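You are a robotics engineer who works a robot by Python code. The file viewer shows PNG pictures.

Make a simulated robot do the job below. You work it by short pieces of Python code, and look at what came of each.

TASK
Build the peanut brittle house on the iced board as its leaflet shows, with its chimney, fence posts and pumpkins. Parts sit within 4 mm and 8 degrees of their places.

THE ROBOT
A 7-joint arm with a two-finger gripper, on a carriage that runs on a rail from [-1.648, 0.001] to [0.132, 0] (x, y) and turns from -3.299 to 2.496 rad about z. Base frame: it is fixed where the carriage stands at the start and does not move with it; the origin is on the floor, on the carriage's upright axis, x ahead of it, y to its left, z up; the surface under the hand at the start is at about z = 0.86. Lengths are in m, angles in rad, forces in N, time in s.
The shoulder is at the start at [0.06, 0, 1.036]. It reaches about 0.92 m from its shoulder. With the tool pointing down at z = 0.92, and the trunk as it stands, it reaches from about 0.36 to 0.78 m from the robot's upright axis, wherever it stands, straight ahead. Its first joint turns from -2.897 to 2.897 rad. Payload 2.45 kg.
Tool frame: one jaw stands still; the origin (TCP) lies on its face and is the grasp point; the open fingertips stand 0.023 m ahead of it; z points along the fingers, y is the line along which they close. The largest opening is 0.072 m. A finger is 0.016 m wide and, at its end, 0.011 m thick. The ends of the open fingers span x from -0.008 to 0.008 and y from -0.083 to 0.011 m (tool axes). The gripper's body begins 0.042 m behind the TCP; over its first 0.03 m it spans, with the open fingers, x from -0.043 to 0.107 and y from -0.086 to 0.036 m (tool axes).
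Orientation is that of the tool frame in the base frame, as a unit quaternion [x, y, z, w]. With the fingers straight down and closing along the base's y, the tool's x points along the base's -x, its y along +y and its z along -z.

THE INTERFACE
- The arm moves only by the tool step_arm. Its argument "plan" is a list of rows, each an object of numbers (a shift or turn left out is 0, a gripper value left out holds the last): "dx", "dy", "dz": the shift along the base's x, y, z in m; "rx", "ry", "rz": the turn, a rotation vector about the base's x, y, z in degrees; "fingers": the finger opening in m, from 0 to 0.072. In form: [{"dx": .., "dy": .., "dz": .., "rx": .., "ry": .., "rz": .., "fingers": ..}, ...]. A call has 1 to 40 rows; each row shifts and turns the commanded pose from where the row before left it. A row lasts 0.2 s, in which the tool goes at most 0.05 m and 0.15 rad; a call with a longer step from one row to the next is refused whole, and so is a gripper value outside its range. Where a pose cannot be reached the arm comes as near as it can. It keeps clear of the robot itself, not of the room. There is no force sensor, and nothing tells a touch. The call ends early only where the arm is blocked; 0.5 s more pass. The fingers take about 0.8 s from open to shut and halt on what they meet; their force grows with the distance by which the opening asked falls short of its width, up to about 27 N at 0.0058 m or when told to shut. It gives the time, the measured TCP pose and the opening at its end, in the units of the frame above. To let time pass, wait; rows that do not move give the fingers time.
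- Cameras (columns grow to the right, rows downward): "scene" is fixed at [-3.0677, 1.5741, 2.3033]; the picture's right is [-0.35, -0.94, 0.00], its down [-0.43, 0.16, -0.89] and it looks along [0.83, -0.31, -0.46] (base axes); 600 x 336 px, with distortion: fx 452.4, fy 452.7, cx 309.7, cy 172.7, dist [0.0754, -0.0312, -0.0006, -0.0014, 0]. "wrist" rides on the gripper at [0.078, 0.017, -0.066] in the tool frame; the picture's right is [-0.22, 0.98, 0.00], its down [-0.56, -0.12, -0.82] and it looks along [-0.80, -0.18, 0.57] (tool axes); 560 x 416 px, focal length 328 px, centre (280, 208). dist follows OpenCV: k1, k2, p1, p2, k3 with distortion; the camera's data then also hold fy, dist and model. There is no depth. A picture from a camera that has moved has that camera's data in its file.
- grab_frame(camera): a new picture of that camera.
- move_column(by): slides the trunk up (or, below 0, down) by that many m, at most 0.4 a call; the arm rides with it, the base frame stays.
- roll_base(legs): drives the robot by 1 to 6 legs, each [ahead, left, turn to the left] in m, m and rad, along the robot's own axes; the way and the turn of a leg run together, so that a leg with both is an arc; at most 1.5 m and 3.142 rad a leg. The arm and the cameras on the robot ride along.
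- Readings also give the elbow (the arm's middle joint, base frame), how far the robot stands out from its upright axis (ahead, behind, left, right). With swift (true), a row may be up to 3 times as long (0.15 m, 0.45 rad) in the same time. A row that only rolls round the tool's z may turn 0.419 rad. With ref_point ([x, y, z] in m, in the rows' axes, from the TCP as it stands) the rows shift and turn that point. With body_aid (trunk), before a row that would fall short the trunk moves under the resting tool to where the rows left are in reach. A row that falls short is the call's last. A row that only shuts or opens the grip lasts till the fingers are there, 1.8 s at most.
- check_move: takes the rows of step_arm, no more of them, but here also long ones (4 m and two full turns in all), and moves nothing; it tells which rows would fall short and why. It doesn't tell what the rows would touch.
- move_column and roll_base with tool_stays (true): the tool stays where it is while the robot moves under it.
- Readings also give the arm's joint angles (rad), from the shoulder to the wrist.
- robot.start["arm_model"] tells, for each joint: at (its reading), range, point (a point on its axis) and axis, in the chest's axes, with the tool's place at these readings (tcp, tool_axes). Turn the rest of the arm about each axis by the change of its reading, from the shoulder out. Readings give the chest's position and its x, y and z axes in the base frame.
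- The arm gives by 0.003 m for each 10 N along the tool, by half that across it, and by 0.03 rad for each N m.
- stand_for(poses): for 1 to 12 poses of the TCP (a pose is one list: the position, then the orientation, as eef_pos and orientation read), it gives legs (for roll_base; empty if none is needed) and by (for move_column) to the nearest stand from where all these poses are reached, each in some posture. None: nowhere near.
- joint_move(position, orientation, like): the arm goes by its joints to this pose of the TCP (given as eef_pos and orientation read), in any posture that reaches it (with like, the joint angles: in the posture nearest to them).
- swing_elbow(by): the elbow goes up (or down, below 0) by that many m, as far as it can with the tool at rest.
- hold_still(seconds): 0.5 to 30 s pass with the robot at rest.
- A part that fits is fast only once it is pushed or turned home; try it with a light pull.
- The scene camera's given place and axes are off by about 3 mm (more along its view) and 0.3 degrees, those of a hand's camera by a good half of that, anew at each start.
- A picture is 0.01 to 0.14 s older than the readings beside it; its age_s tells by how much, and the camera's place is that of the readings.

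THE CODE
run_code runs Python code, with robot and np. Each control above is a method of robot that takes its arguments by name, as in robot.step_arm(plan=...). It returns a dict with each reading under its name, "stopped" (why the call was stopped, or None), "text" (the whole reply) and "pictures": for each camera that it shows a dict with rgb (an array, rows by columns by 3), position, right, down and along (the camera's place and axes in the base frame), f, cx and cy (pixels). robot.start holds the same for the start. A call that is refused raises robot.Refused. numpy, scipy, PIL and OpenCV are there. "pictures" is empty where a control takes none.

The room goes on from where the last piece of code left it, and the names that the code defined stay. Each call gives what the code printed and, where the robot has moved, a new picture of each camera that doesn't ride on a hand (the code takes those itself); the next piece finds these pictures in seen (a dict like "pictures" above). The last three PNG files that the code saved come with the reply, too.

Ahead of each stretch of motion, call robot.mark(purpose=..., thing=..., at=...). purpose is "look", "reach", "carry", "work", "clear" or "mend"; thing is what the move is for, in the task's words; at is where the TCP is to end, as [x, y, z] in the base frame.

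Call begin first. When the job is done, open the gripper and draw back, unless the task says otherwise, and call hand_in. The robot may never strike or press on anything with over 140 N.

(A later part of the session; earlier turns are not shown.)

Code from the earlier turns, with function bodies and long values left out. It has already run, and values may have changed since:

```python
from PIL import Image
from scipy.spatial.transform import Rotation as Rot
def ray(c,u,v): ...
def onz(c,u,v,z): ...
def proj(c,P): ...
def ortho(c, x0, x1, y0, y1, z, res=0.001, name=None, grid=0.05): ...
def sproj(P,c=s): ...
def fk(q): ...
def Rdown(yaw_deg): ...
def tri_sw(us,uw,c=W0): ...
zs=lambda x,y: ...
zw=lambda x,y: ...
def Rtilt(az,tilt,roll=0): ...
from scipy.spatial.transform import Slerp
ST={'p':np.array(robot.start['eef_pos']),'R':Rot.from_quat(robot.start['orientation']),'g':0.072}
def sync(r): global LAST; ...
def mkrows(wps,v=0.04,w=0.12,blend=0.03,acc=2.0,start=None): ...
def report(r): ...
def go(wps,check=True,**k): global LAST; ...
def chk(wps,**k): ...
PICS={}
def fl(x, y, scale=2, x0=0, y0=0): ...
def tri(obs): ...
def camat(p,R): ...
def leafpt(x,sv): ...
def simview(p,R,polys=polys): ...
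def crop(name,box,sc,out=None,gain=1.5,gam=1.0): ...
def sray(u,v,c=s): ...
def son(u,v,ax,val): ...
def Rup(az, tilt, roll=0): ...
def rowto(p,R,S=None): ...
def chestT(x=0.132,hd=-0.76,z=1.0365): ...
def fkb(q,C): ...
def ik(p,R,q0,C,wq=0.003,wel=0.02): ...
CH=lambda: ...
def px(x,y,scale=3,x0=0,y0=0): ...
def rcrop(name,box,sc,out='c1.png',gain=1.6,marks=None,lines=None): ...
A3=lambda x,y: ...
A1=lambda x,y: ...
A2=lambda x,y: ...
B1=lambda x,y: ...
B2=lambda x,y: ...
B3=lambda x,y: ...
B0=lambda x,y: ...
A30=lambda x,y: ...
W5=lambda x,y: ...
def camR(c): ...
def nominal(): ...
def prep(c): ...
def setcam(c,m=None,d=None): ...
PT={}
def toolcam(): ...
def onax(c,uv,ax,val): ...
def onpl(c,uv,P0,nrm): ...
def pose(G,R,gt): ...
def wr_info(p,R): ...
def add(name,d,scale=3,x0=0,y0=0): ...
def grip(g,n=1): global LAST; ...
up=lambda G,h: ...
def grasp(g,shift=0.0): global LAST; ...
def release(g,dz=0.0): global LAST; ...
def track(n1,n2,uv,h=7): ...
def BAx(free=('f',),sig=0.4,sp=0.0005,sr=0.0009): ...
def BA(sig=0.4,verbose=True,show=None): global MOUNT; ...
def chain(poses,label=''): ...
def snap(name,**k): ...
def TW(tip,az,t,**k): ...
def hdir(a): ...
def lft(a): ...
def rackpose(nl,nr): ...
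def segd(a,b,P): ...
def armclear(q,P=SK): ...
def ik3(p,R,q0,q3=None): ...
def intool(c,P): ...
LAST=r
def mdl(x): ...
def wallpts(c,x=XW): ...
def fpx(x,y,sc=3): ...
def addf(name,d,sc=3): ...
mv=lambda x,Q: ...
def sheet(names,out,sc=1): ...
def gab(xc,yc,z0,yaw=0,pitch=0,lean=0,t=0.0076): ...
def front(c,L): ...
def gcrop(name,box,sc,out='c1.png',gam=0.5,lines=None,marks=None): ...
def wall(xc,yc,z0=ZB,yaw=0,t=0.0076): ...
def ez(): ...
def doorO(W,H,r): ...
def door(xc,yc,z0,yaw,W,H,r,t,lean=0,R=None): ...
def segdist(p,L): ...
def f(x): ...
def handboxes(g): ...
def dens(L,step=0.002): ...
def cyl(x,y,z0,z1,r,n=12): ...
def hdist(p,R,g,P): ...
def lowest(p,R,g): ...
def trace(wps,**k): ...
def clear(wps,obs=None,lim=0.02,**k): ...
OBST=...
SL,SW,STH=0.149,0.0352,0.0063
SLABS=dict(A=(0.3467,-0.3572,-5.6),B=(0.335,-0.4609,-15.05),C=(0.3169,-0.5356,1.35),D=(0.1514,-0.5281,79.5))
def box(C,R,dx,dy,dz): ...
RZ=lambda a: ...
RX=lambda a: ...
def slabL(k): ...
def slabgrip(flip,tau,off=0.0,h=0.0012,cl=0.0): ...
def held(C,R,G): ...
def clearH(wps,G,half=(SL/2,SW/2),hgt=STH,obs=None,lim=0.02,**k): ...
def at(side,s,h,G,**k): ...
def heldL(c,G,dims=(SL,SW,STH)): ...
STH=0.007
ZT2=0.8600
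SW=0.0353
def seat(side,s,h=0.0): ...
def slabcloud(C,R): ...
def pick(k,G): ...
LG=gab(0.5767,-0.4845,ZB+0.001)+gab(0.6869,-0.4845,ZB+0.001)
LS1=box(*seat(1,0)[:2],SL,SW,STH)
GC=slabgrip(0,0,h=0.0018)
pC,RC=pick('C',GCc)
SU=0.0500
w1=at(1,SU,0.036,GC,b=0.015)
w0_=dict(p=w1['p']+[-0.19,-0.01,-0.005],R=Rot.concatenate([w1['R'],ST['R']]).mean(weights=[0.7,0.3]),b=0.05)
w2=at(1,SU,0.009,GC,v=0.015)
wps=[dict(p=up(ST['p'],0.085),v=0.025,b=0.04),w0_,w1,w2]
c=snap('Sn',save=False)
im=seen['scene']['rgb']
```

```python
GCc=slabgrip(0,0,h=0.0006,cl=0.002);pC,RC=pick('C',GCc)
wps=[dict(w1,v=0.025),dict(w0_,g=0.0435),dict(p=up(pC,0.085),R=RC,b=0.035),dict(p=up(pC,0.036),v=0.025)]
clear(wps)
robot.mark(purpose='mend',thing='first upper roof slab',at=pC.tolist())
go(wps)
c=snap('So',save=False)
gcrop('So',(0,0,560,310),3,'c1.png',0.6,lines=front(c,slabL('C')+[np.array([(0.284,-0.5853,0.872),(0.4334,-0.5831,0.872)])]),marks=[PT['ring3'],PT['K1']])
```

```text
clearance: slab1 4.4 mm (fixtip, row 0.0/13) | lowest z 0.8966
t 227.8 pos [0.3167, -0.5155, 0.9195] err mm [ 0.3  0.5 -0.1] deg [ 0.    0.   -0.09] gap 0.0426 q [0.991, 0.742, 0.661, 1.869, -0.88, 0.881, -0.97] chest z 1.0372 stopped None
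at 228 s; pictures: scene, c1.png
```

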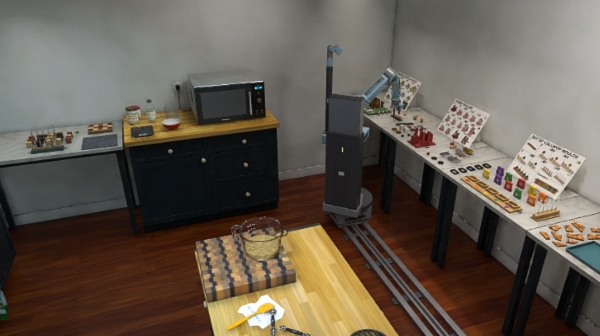

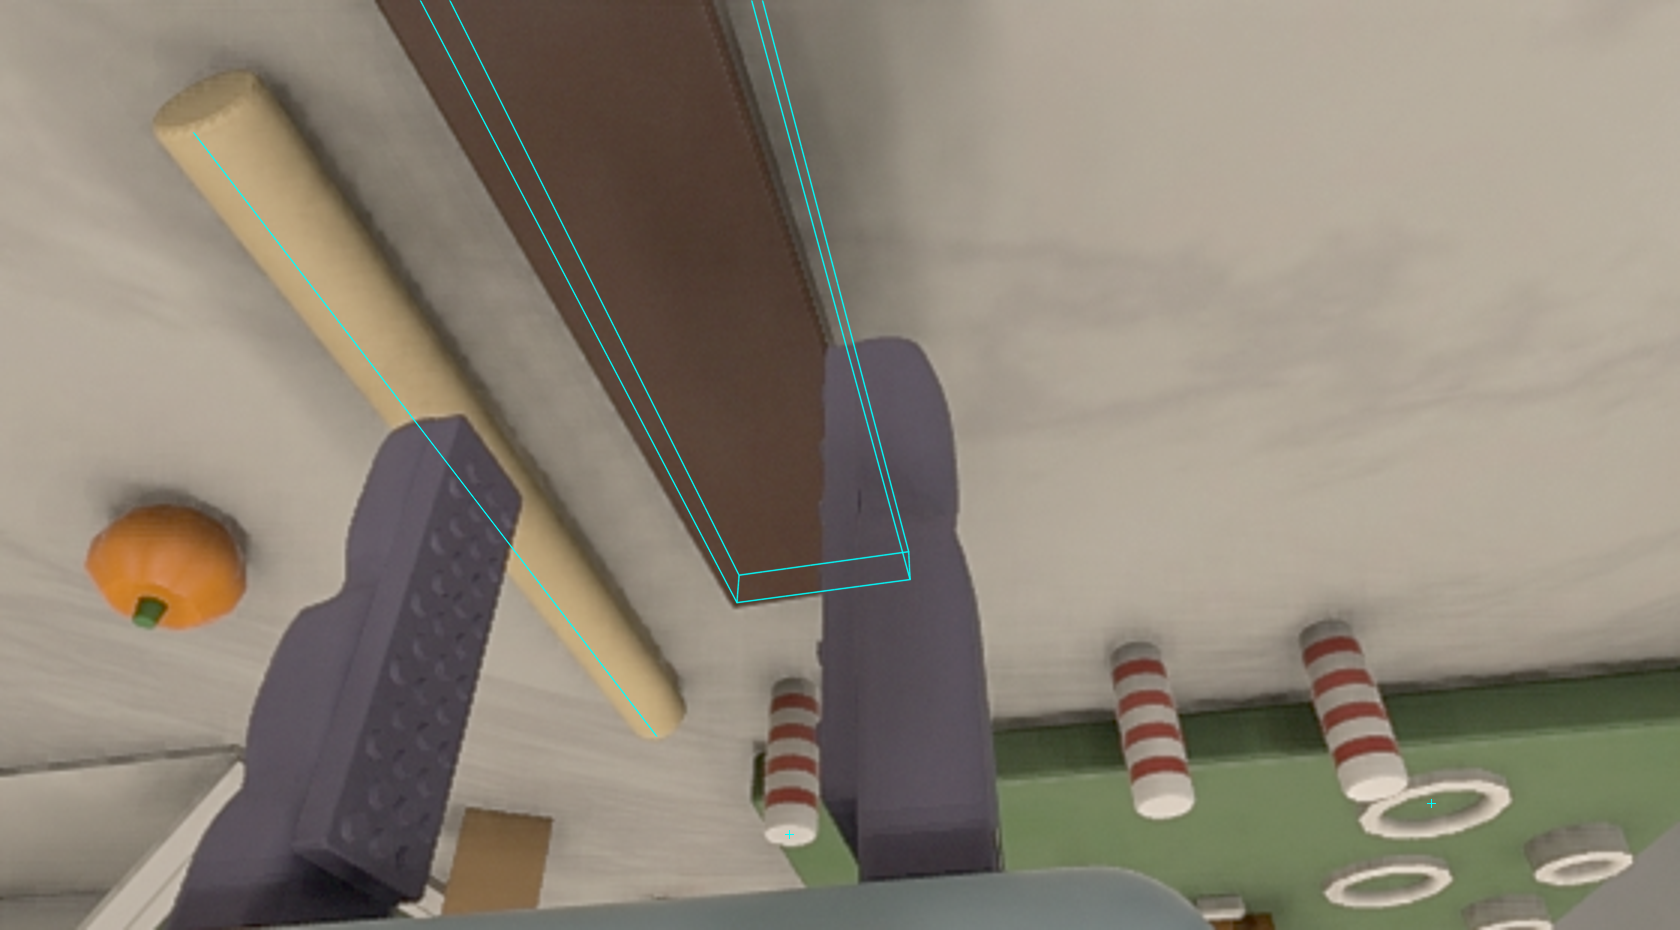

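```python
c=PICS['So']
P1=onax(c,px(378,0),2,0.8665);P2=onax(c,px(733,609),2,0.8665);print(P1,P2,np.degrees(np.arctan2(*(P2-P1)[[1,0]])))
def edge_u(name,v,u0,u1):
    g=PICS[name]['rgb'][v-1:v+2,u0:u1].astype(float).mean((0,2));d=np.abs(np.diff(g));i=d.argmax();w_=d[max(i-2,0):i+3];return u0+0.5+(np.arange(max(i-2,0),max(i-2,0)+len(w_))*w_).sum()/w_.sum()
for v in (50,80,110,190,220,240): 
    u=int(100+(v-32)*0.67);print(v,[round(edge_u(n_,v,u-10,u+10),2) for n_ in ('Sb','Sc','Sm')])
A=gcrop('Sb',(150,100,310,190),5,None,0.5);B=gcrop('Sm',(150,100,310,190),5,None,0.5)
Image.fromarray(np.hstack([A,B])).save('c1.png')
```

```text
[ 0.2773 -0.5589  0.8665] [ 0.3946 -0.5531  0.8665] 2.8522473581898464
50 [np.float64(110.62), np.float64(112.39), np.float64(111.36)]
80 [np.float64(130.67), np.float64(122.79), np.float64(131.25)]
110 [np.float64(150.71), np.float64(143.27), np.float64(151.25)]
190 [np.float64(204.42), np.float64(205.03), np.float64(204.84)]
220 [np.float64(224.39), np.float64(224.41), np.float64(224.83)]
240 [np.float64(237.55), np.float64(237.76), np.float64(238.17)]
at 228 s; pictures: c1.png
```

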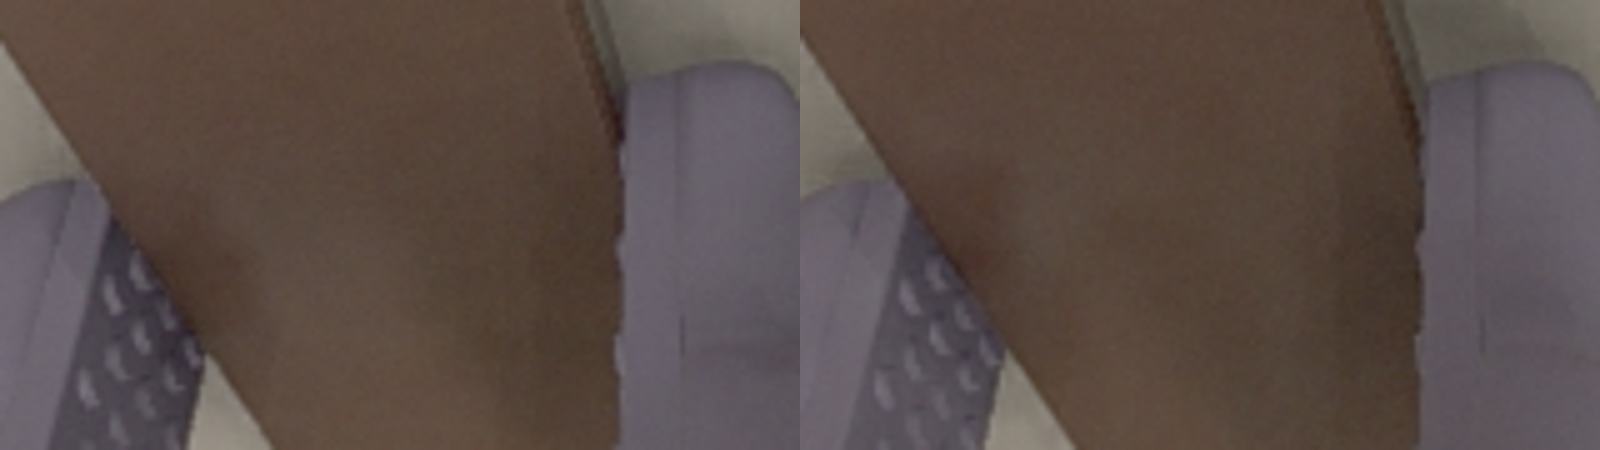

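```python
SLABS['C']=(0.3183,-0.5390,2.85)
GCc=slabgrip(0,0,h=-0.0003,cl=0.002);pC,RC=pick('C',GCc)
go([dict(p=up(pC,0.02),R=RC,v=0.016,b=0.005),dict(p=pC,v=0.012)])
grasp(0.027,0.002)
c=snap('Sp',save=False)
A=gcrop('Sp',(150,100,310,190),5,None,0.5)
robot.mark(purpose='carry',thing='first upper roof slab',at=at(1,SU,0,GC)['p'].tolist())
go([dict(p=up(ST['p'],0.015),v=0.008)])
c=snap('Sq',save=False)
B=gcrop('Sq',(150,100,310,190),5,None,0.5)
Image.fromarray(np.hstack([A,B])).save('c1.png')
for v in (50,80,110,190,220,240): 
    u=int(100+(v-32)*0.67);print(v,[round(edge_u(n_,v,u-12,u+8),2) for n_ in ('Sm','Sp','Sq')])
gcrop('Sq',(100,0,400,280),4,'c2.png',0.6,lines=front(c,heldL(c,slabgrip(0,0,h=0.0005))))
```

```text
t 229.1 pos [0.3174, -0.5182, 0.8841] err mm [0.1 1.2 1.4] deg [ 0.   -0.11 -0.1 ] gap 0.0426 q [0.958, 0.808, 0.616, 1.868, -0.916, 0.81, -0.935] chest z 1.0372 stopped None
t 229.9 pos [0.3165, -0.5213, 0.8848] err mm [-0.9  0.1  2.1] deg [ 0.   -0.11 -0.1 ] gap 0.0353 q [0.96, 0.81, 0.616, 1.862, -0.916, 0.815, -0.941] chest z 1.0371 stopped None
t 230.9 pos [0.3178, -0.5215, 0.898] err mm [ 0.4 -0.1  0.3] deg [ 0.12 -0.11 -0.1 ] gap 0.0353 q [0.97, 0.785, 0.634, 1.854, -0.897, 0.85, -0.974] chest z 1.0371 stopped None
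50 [np.float64(111.36), np.float64(105.58), np.float64(105.5)]
80 [np.float64(131.25), np.float64(126.36), np.float64(126.28)]
110 [np.float64(151.25), np.float64(146.72), np.float64(146.61)]
190 [np.float64(204.84), np.float64(201.45), np.float64(201.42)]
220 [np.float64(224.83), np.float64(222.12), np.float64(222.19)]
240 [np.float64(238.17), np.float64(235.56), np.float64(235.62)]
at 231 s; pictures: scene, c1.png, c2.png
```

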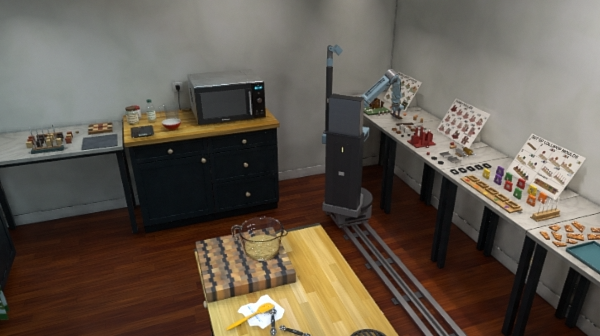

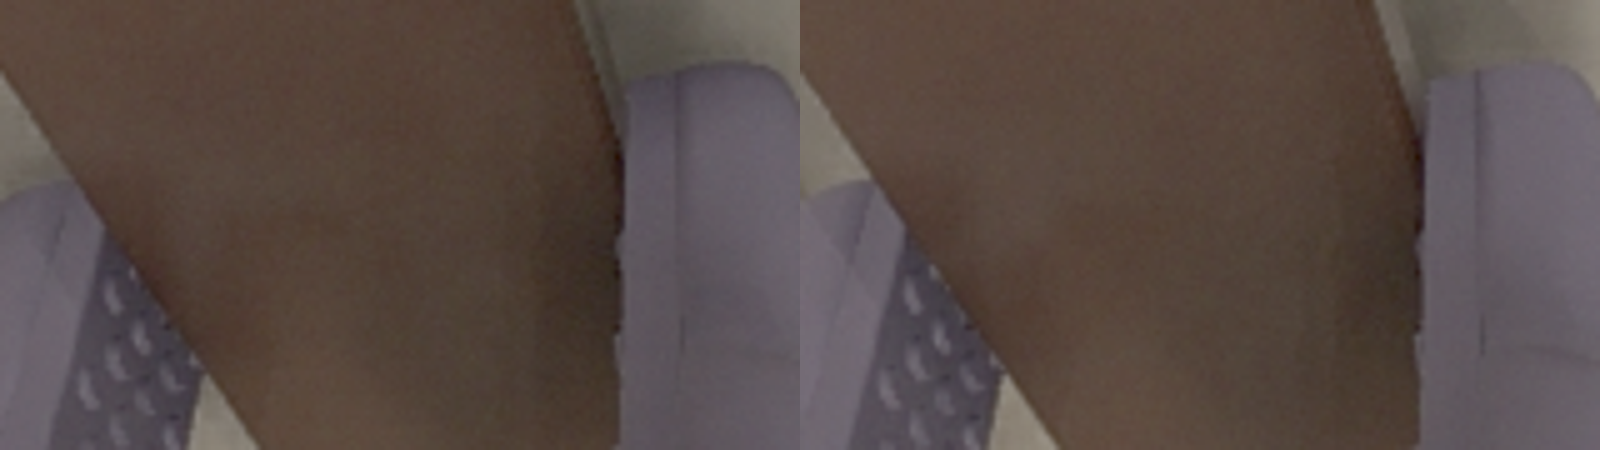

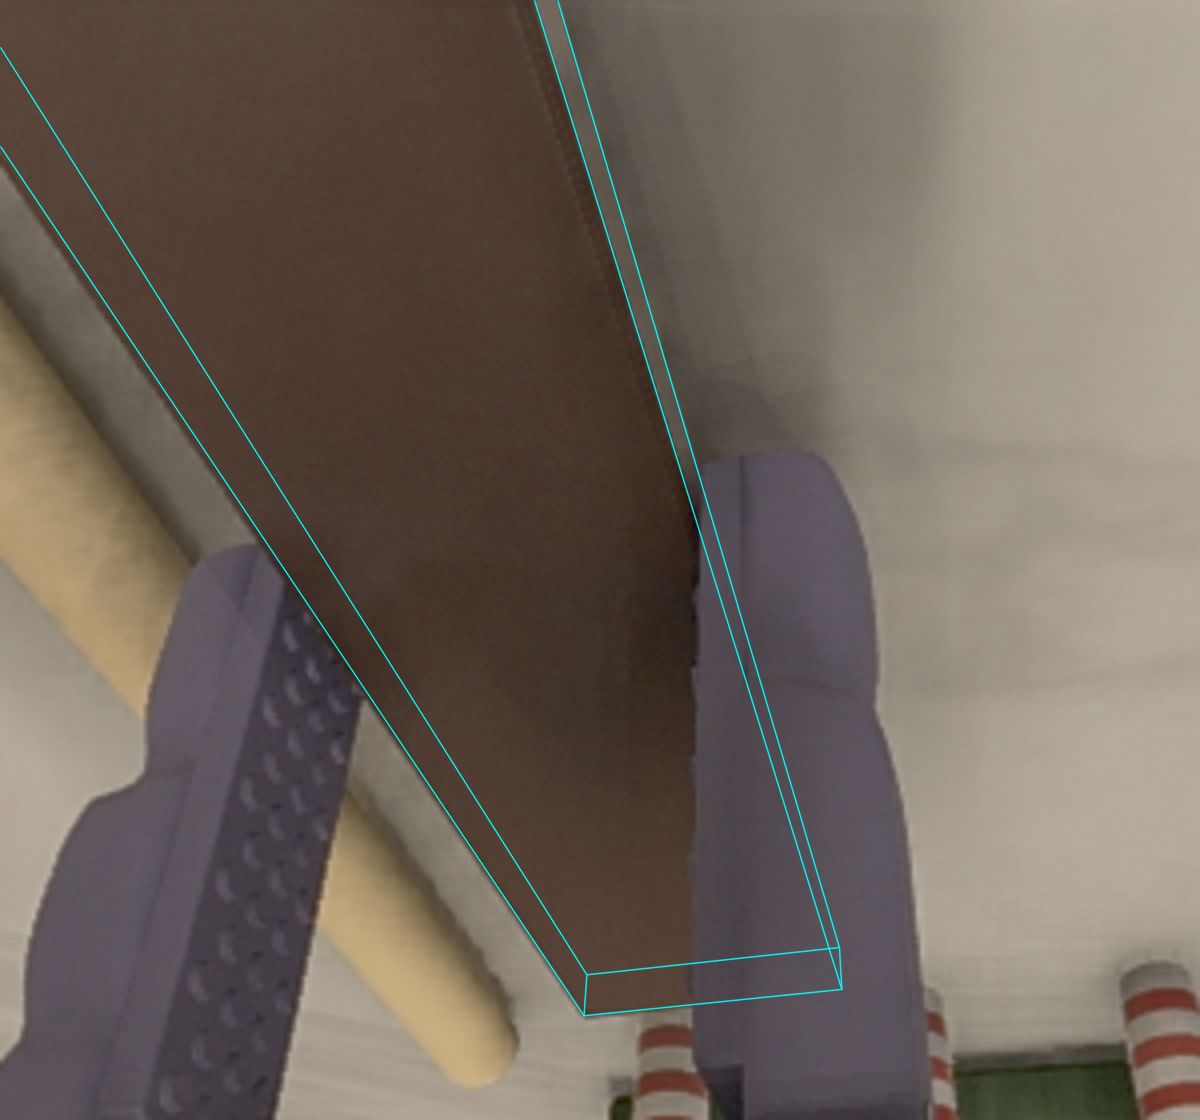

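```python
GC=slabgrip(0,0,h=0.0003,cl=0.0004)
w1=at(1,SU,0.036,GC,b=0.015);w0_=dict(p=w1['p']+[-0.19,0.005,0.008],R=Rot.concatenate([w1['R'],ST['R']]).mean(weights=[0.7,0.3]),b=0.05);w2=at(1,SU,0.009,GC,v=0.015)
wps=[dict(p=up(ST['p'],0.07),v=0.025,b=0.04),w0_,w1,w2]
clear(wps);clearH(wps,GC,lim=0.03)
go(wps,v=0.035)
c=snap('Sr',save=False)
gcrop('Sr',(100,0,460,280),4,'c1.png',0.6,lines=front(c,LG[9:]+heldL(c,GC)+LS1))
```

```text
clearance: slab1 2.9 mm (fixtip, row 15.0/15) | lowest z 0.8747
held part clearance: gables 9.9 mm (row 15.0/15); skewer 23.3 mm (row 7.7/15); slab1 14.9 mm (row 15.0/15); stick 23.4 mm (row 0.0/15)
t 234.5 pos [0.6303, -0.4472, 0.9784] err mm [-1.7 -0.1  0.4] deg [ 0.22 -0.25 -0.04] gap 0.0353 q [0.103, 0.73, 0.414, 1.648, -1.466, 0.984, 0.031] chest z 1.0369 stopped None
at 235 s; pictures: scene, c1.png
```

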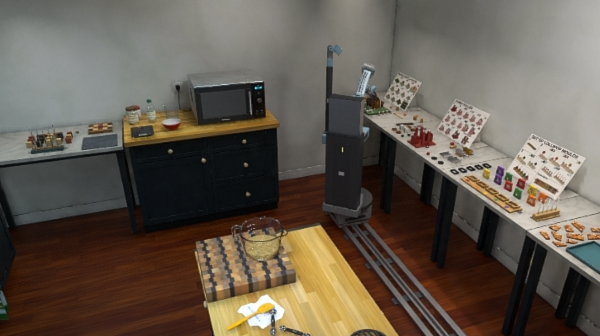

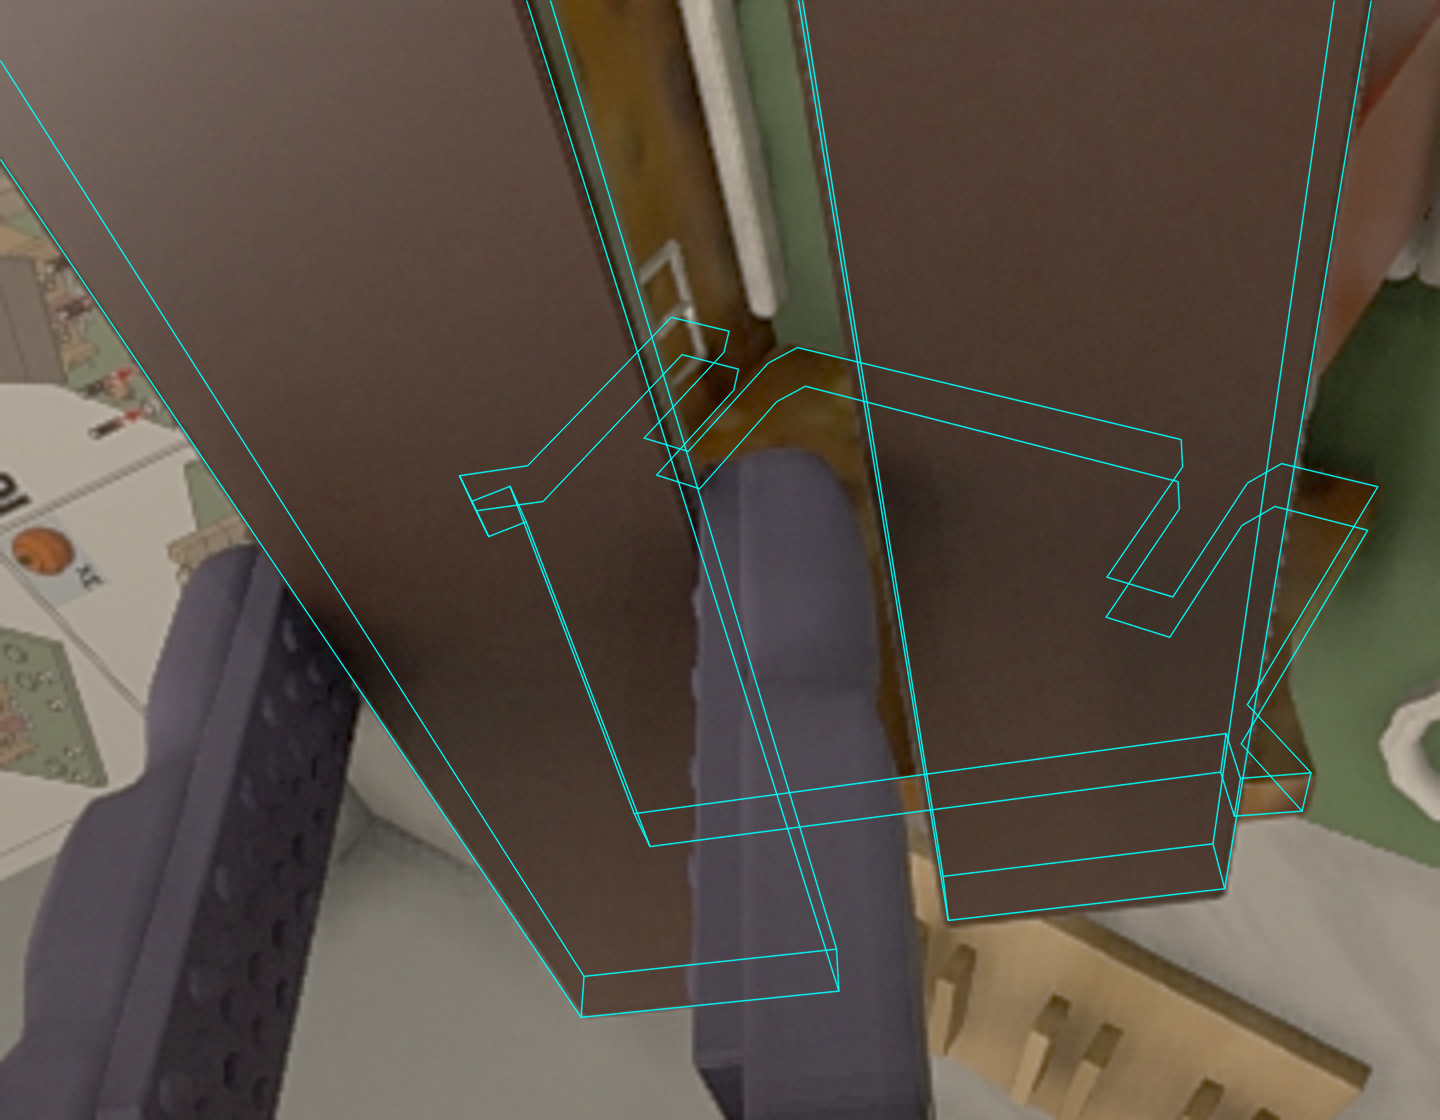

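```python
go([at(1,SU,-0.0003,GC,v=0.005)])
robot.mark(purpose='clear',thing='first upper roof slab',at=at(1,SU,0.05,GC)['p'].tolist())
release(0.0445)
c=snap('Ss',save=False)
go([at(1,SU-0.0005,0.012,GC,v=0.01,b=0.003),at(1,SU-0.003,0.055,GC,v=0.025)])
c=snap('St',save=False)
LS3=box(*seat(1,SW)[:2],SL,SW,STH)
gcrop('Ss',(100,0,460,280),3,'c2.png',0.6)
gcrop('St',(100,0,460,280),4,'c1.png',0.6,lines=front(c,LS1+LS3))
```

```text
t 235.6 pos [0.6312, -0.4527, 0.9722] err mm [-0.8 -0.1  1.7] deg [ 0.22 -0.22  0.07] gap 0.0353 q [0.105, 0.744, 0.407, 1.641, -1.473, 0.972, 0.038] chest z 1.0369 stopped None
t 236.1 pos [0.6312, -0.4526, 0.9722] err mm [-0.8 -0.   1.7] deg [ 0.22 -0.22  0.07] gap 0.0438 q [0.105, 0.744, 0.408, 1.641, -1.473, 0.972, 0.038] chest z 1.0369 stopped None
t 237.4 pos [0.6322, -0.4167, 1.0148] err mm [0.2 1.2 1.1] deg [ 0.22 -0.14 -0.07] gap 0.0438 q [0.077, 0.646, 0.433, 1.682, -1.415, 1.035, -0.007] chest z 1.0369 stopped None
at 237 s; pictures: scene, c2.png, c1.png
```

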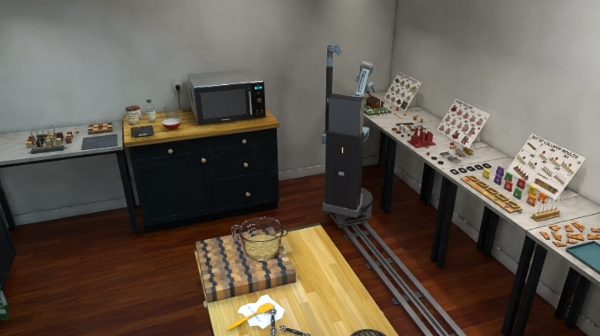

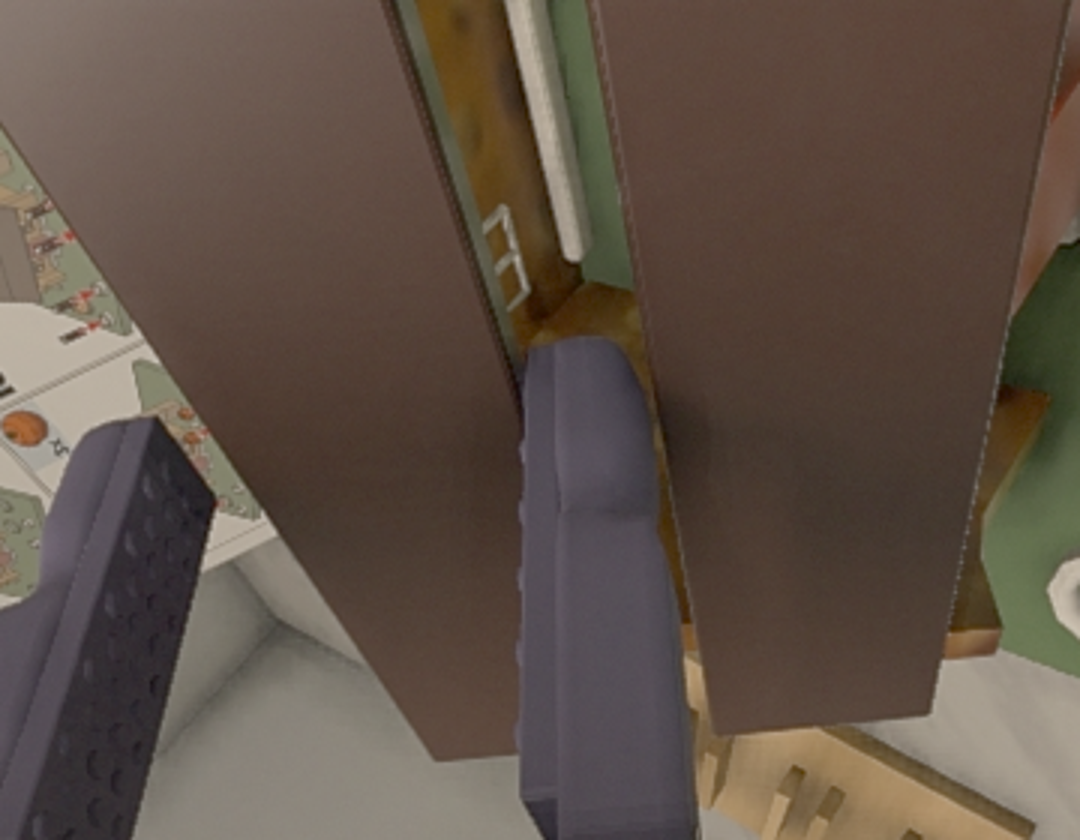

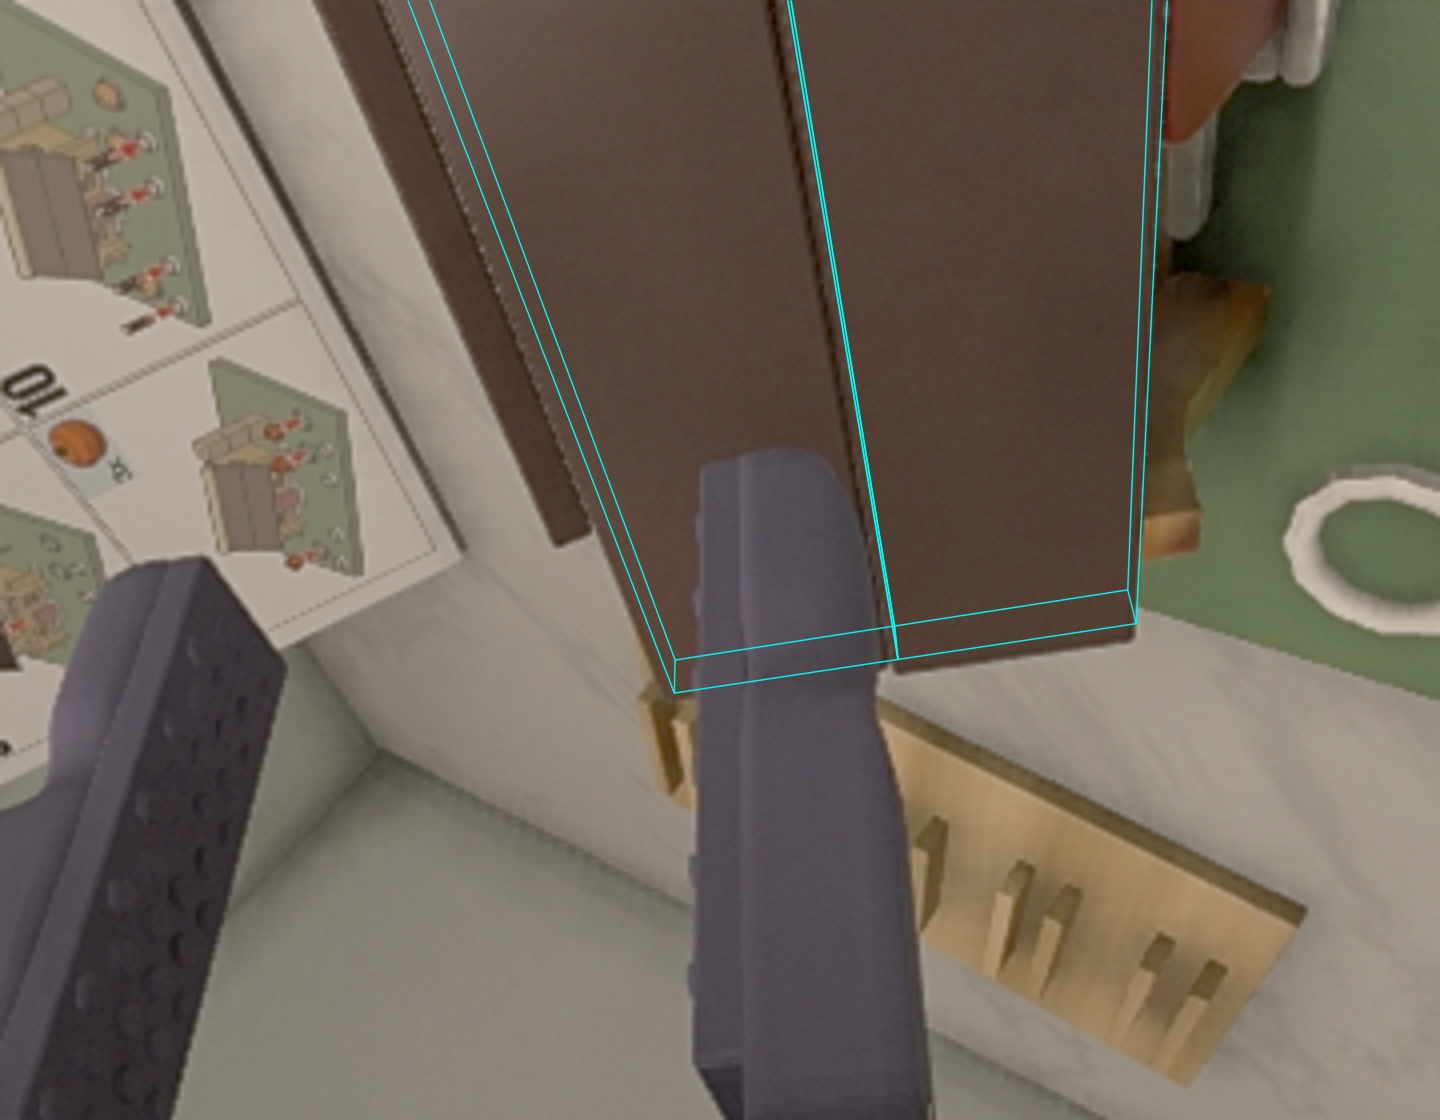

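```python
OBST['slab3']=slabcloud(*seat(1,SW+0.0005)[:2])
OBST['blocks']=np.concatenate([cyl(x,y,ZT2,0.894,0.018) for x,y in ((0.502,-0.659),(0.22,-0.68),(0.145,-0.70))])
GDc=slabgrip(1,9,-0.014,h=-0.0003,cl=0.0025);GD=slabgrip(1,9,-0.014,h=0.0003,cl=0.0004)
pDs,RDs=pick('D',GDc)
for s,h in ((SU,0),(SU,0.012),(SU+0.012,0.03)):
    w_=at(-1,s,h,GD);print(wr_info(w_['p'],w_['R']))
sl=Slerp([0,1],Rot.concatenate([ST['R'],RDs]))
wps=[dict(p=[0.42,-0.43,1.01],R=sl(0.45),g=0.047,b=0.08),dict(p=up(pDs,0.075),R=RDs,b=0.03),dict(p=up(pDs,0.036),v=0.025)]
clear(wps,lim=0.03);r=chk(wps)
```

```text
wrist [ 0.586 -0.622  1.117] dist 0.7181
wrist [ 0.586 -0.629  1.127] dist 0.7249
wrist [ 0.586 -0.629  1.149] dist 0.7285
clearance:  | lowest z 0.8957
19 rows
every row is in reach
at 237 s; pictures: scene
```

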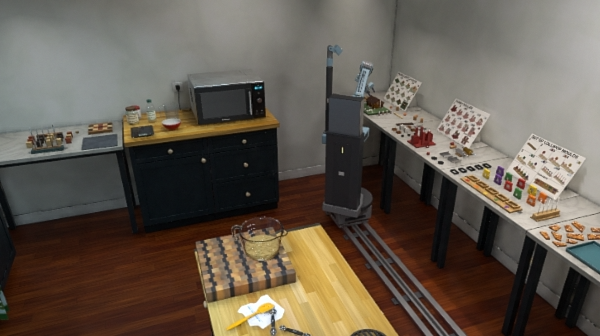

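```python
robot.mark(purpose='reach',thing='second upper roof slab',at=pDs.tolist())
go(wps,w=0.14)
c=snap('Su',save=False)
gcrop('Su',(0,0,560,310),3,'c1.png',0.6,lines=front(c,slabL('D')))
```

```text
t 241.3 pos [0.1664, -0.5488, 0.9203] err mm [-1.6  0.3  0.6] deg [ 0.11 -0.17  0.07] gap 0.047 q [1.075, 0.74, 0.347, 1.712, -0.534, 1.047, 0.101] chest z 1.0372 stopped None
at 241 s; pictures: scene, c1.png
```

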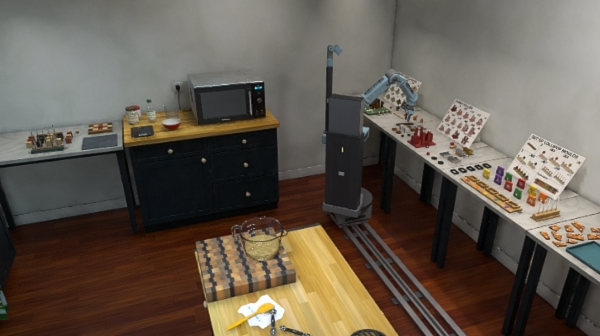

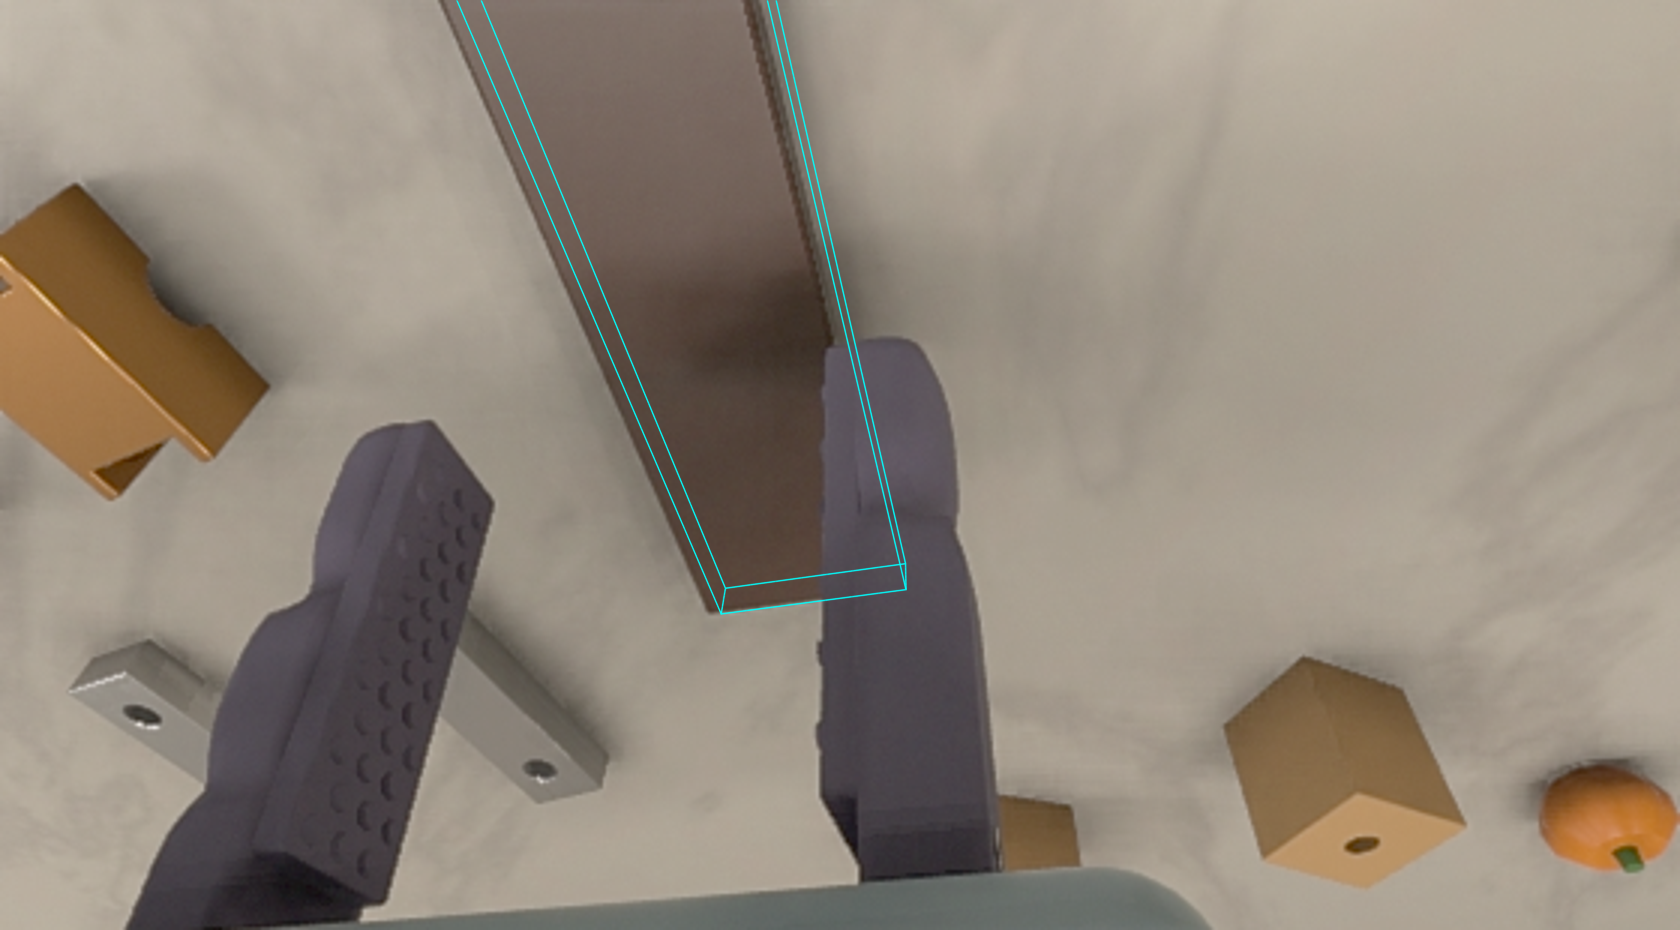

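```python
print(intool(c,np.array([SLABS['D'][0],SLABS['D'][1],0.867])),RDs.inv().apply(np.array([SLABS['D'][0],SLABS['D'][1],0.867])-ST['p']))
pDs=pDs+RDs.apply([0,-0.0017,0])
go([dict(p=up(pDs,0.02),v=0.016,b=0.005),dict(p=pDs,v=0.012)])
grasp(0.027,0.0025)
c=snap('Sv',save=False)
A=gcrop('Sv',(150,100,310,190),5,None,0.5)
robot.mark(purpose='carry',thing='second upper roof slab',at=at(-1,SU,0,GD)['p'].tolist())
go([dict(p=up(ST['p'],0.015),v=0.008)])
c=snap('Sw',save=False)
B=gcrop('Sw',(150,100,310,190),5,None,0.5)
Image.fromarray(np.hstack([A,B])).save('c1.png')
gcrop('Sw',(100,0,400,290),4,'c2.png',0.6,lines=front(c,heldL(c,GD)))
```

```text
[ 0.0086 -0.0195  0.0556] [ 0.0091 -0.0202  0.0548]
t 242.5 pos [0.1655, -0.549, 0.8842] err mm [-0.8 -0.2  0.5] deg [ 0.11 -0.18  0.23] gap 0.047 q [1.063, 0.801, 0.325, 1.723, -0.527, 0.96, 0.136] chest z 1.0372 stopped None
t 243.4 pos [0.164, -0.5487, 0.8846] err mm [ 0.1 -0.4  0.9] deg [ 0.03 -0.09  0.24] gap 0.0353 q [1.066, 0.799, 0.323, 1.724, -0.527, 0.96, 0.134] chest z 1.0372 stopped None
t 244.4 pos [0.1631, -0.5478, 0.899] err mm [-0.8  0.5  0.3] deg [-0.06 -0.16  0.23] gap 0.0353 q [1.07, 0.773, 0.328, 1.723, -0.525, 0.99, 0.113] chest z 1.0372 stopped None
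at 244 s; pictures: scene, c1.png, c2.png
```

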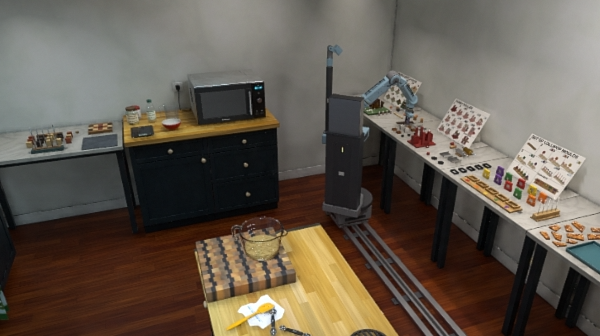

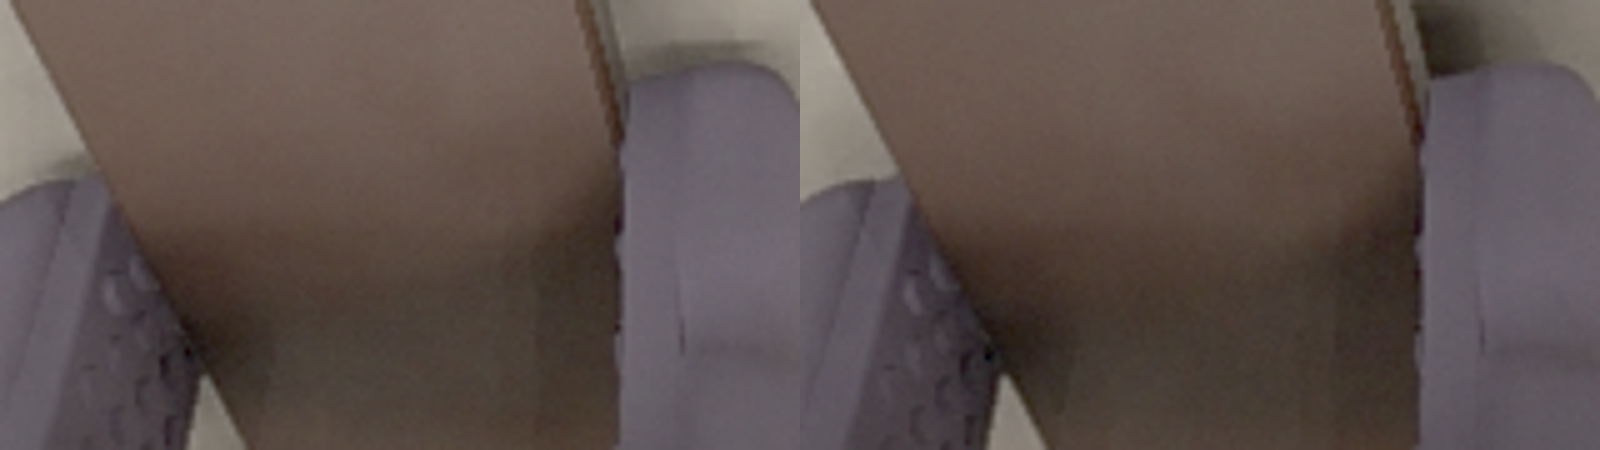

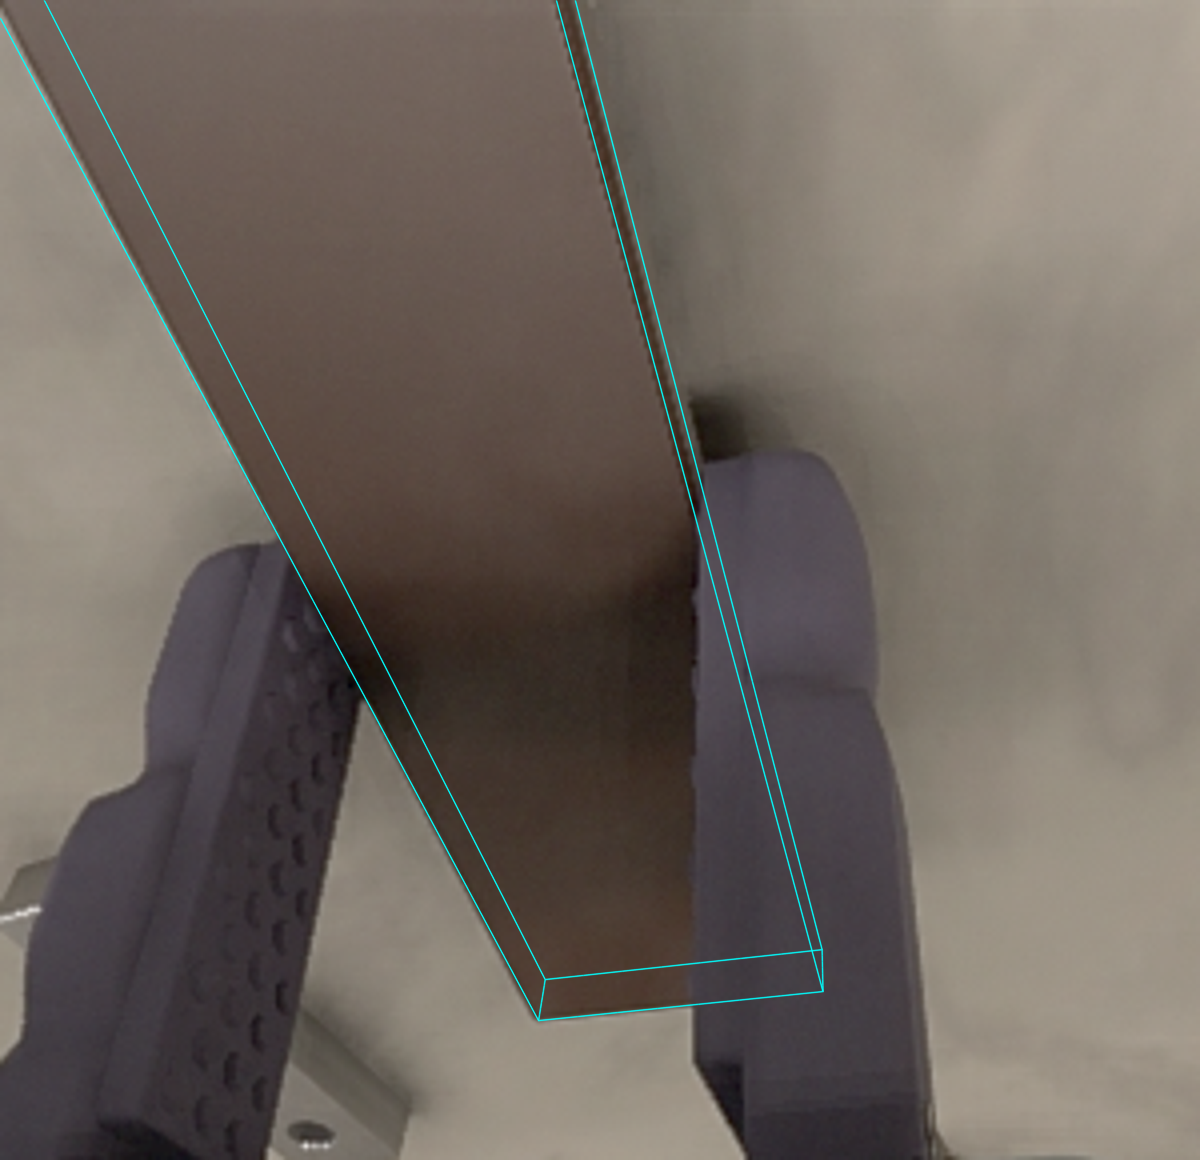

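```python
w1=at(-1,SU+0.012,0.03,GD,b=0.01);w2=at(-1,SU+0.001,0.010,GD,v=0.012)
sl=Slerp([0,1],Rot.concatenate([ST['R'],w1['R']]))
w0_=dict(p=w1['p']+[-0.19,-0.01,0.005],R=sl(0.8),b=0.05)
wps=[dict(p=up(ST['p'],0.07),R=sl(0.1),v=0.025,b=0.04),w0_,w1,w2]
clear(wps,lim=0.03);clearH(wps,GD,lim=0.03);r=chk(wps,v=0.035)
```

```text
clearance: walls 21.7 mm (fixtip, row 20.0/20); skewer 25.8 mm (movtip, row 15.3/20); slab2 5.1 mm (fixtip, row 20.0/20); slab3 9.3 mm (movtip, row 20.0/20) | lowest z 0.8747
held part clearance: gables 10.9 mm (row 20.0/20); skewer 21.4 mm (row 13.0/20); slab2 17.0 mm (row 20.0/20); slab3 9.0 mm (row 20.0/20)
21 rows
every row is in reach
at 244 s; pictures: scene
```

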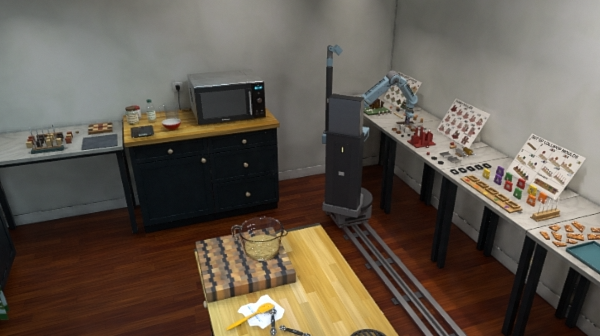

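```python
go(wps,v=0.035)
c=snap('Sx',save=False)
LS2=box(*seat(-1,0)[:2],SL,SW,STH)
gcrop('Sx',(0,0,560,310),3,'c2.png',0.6)
gcrop('Sx',(100,0,460,290),4,'c1.png',0.6,lines=front(c,LG[:9]+heldL(c,GD)+LS2))
```

```text
t 249.1 pos [0.6145, -0.5188, 0.9816] err mm [0.1 3.4 1.4] deg [ 0.02 -0.18  0.06] gap 0.0353 q [0.234, 1.182, 0.106, 0.599, -0.374, 2.199, 1.489] chest z 1.0376 stopped None
at 249 s; pictures: scene, c2.png, c1.png
```

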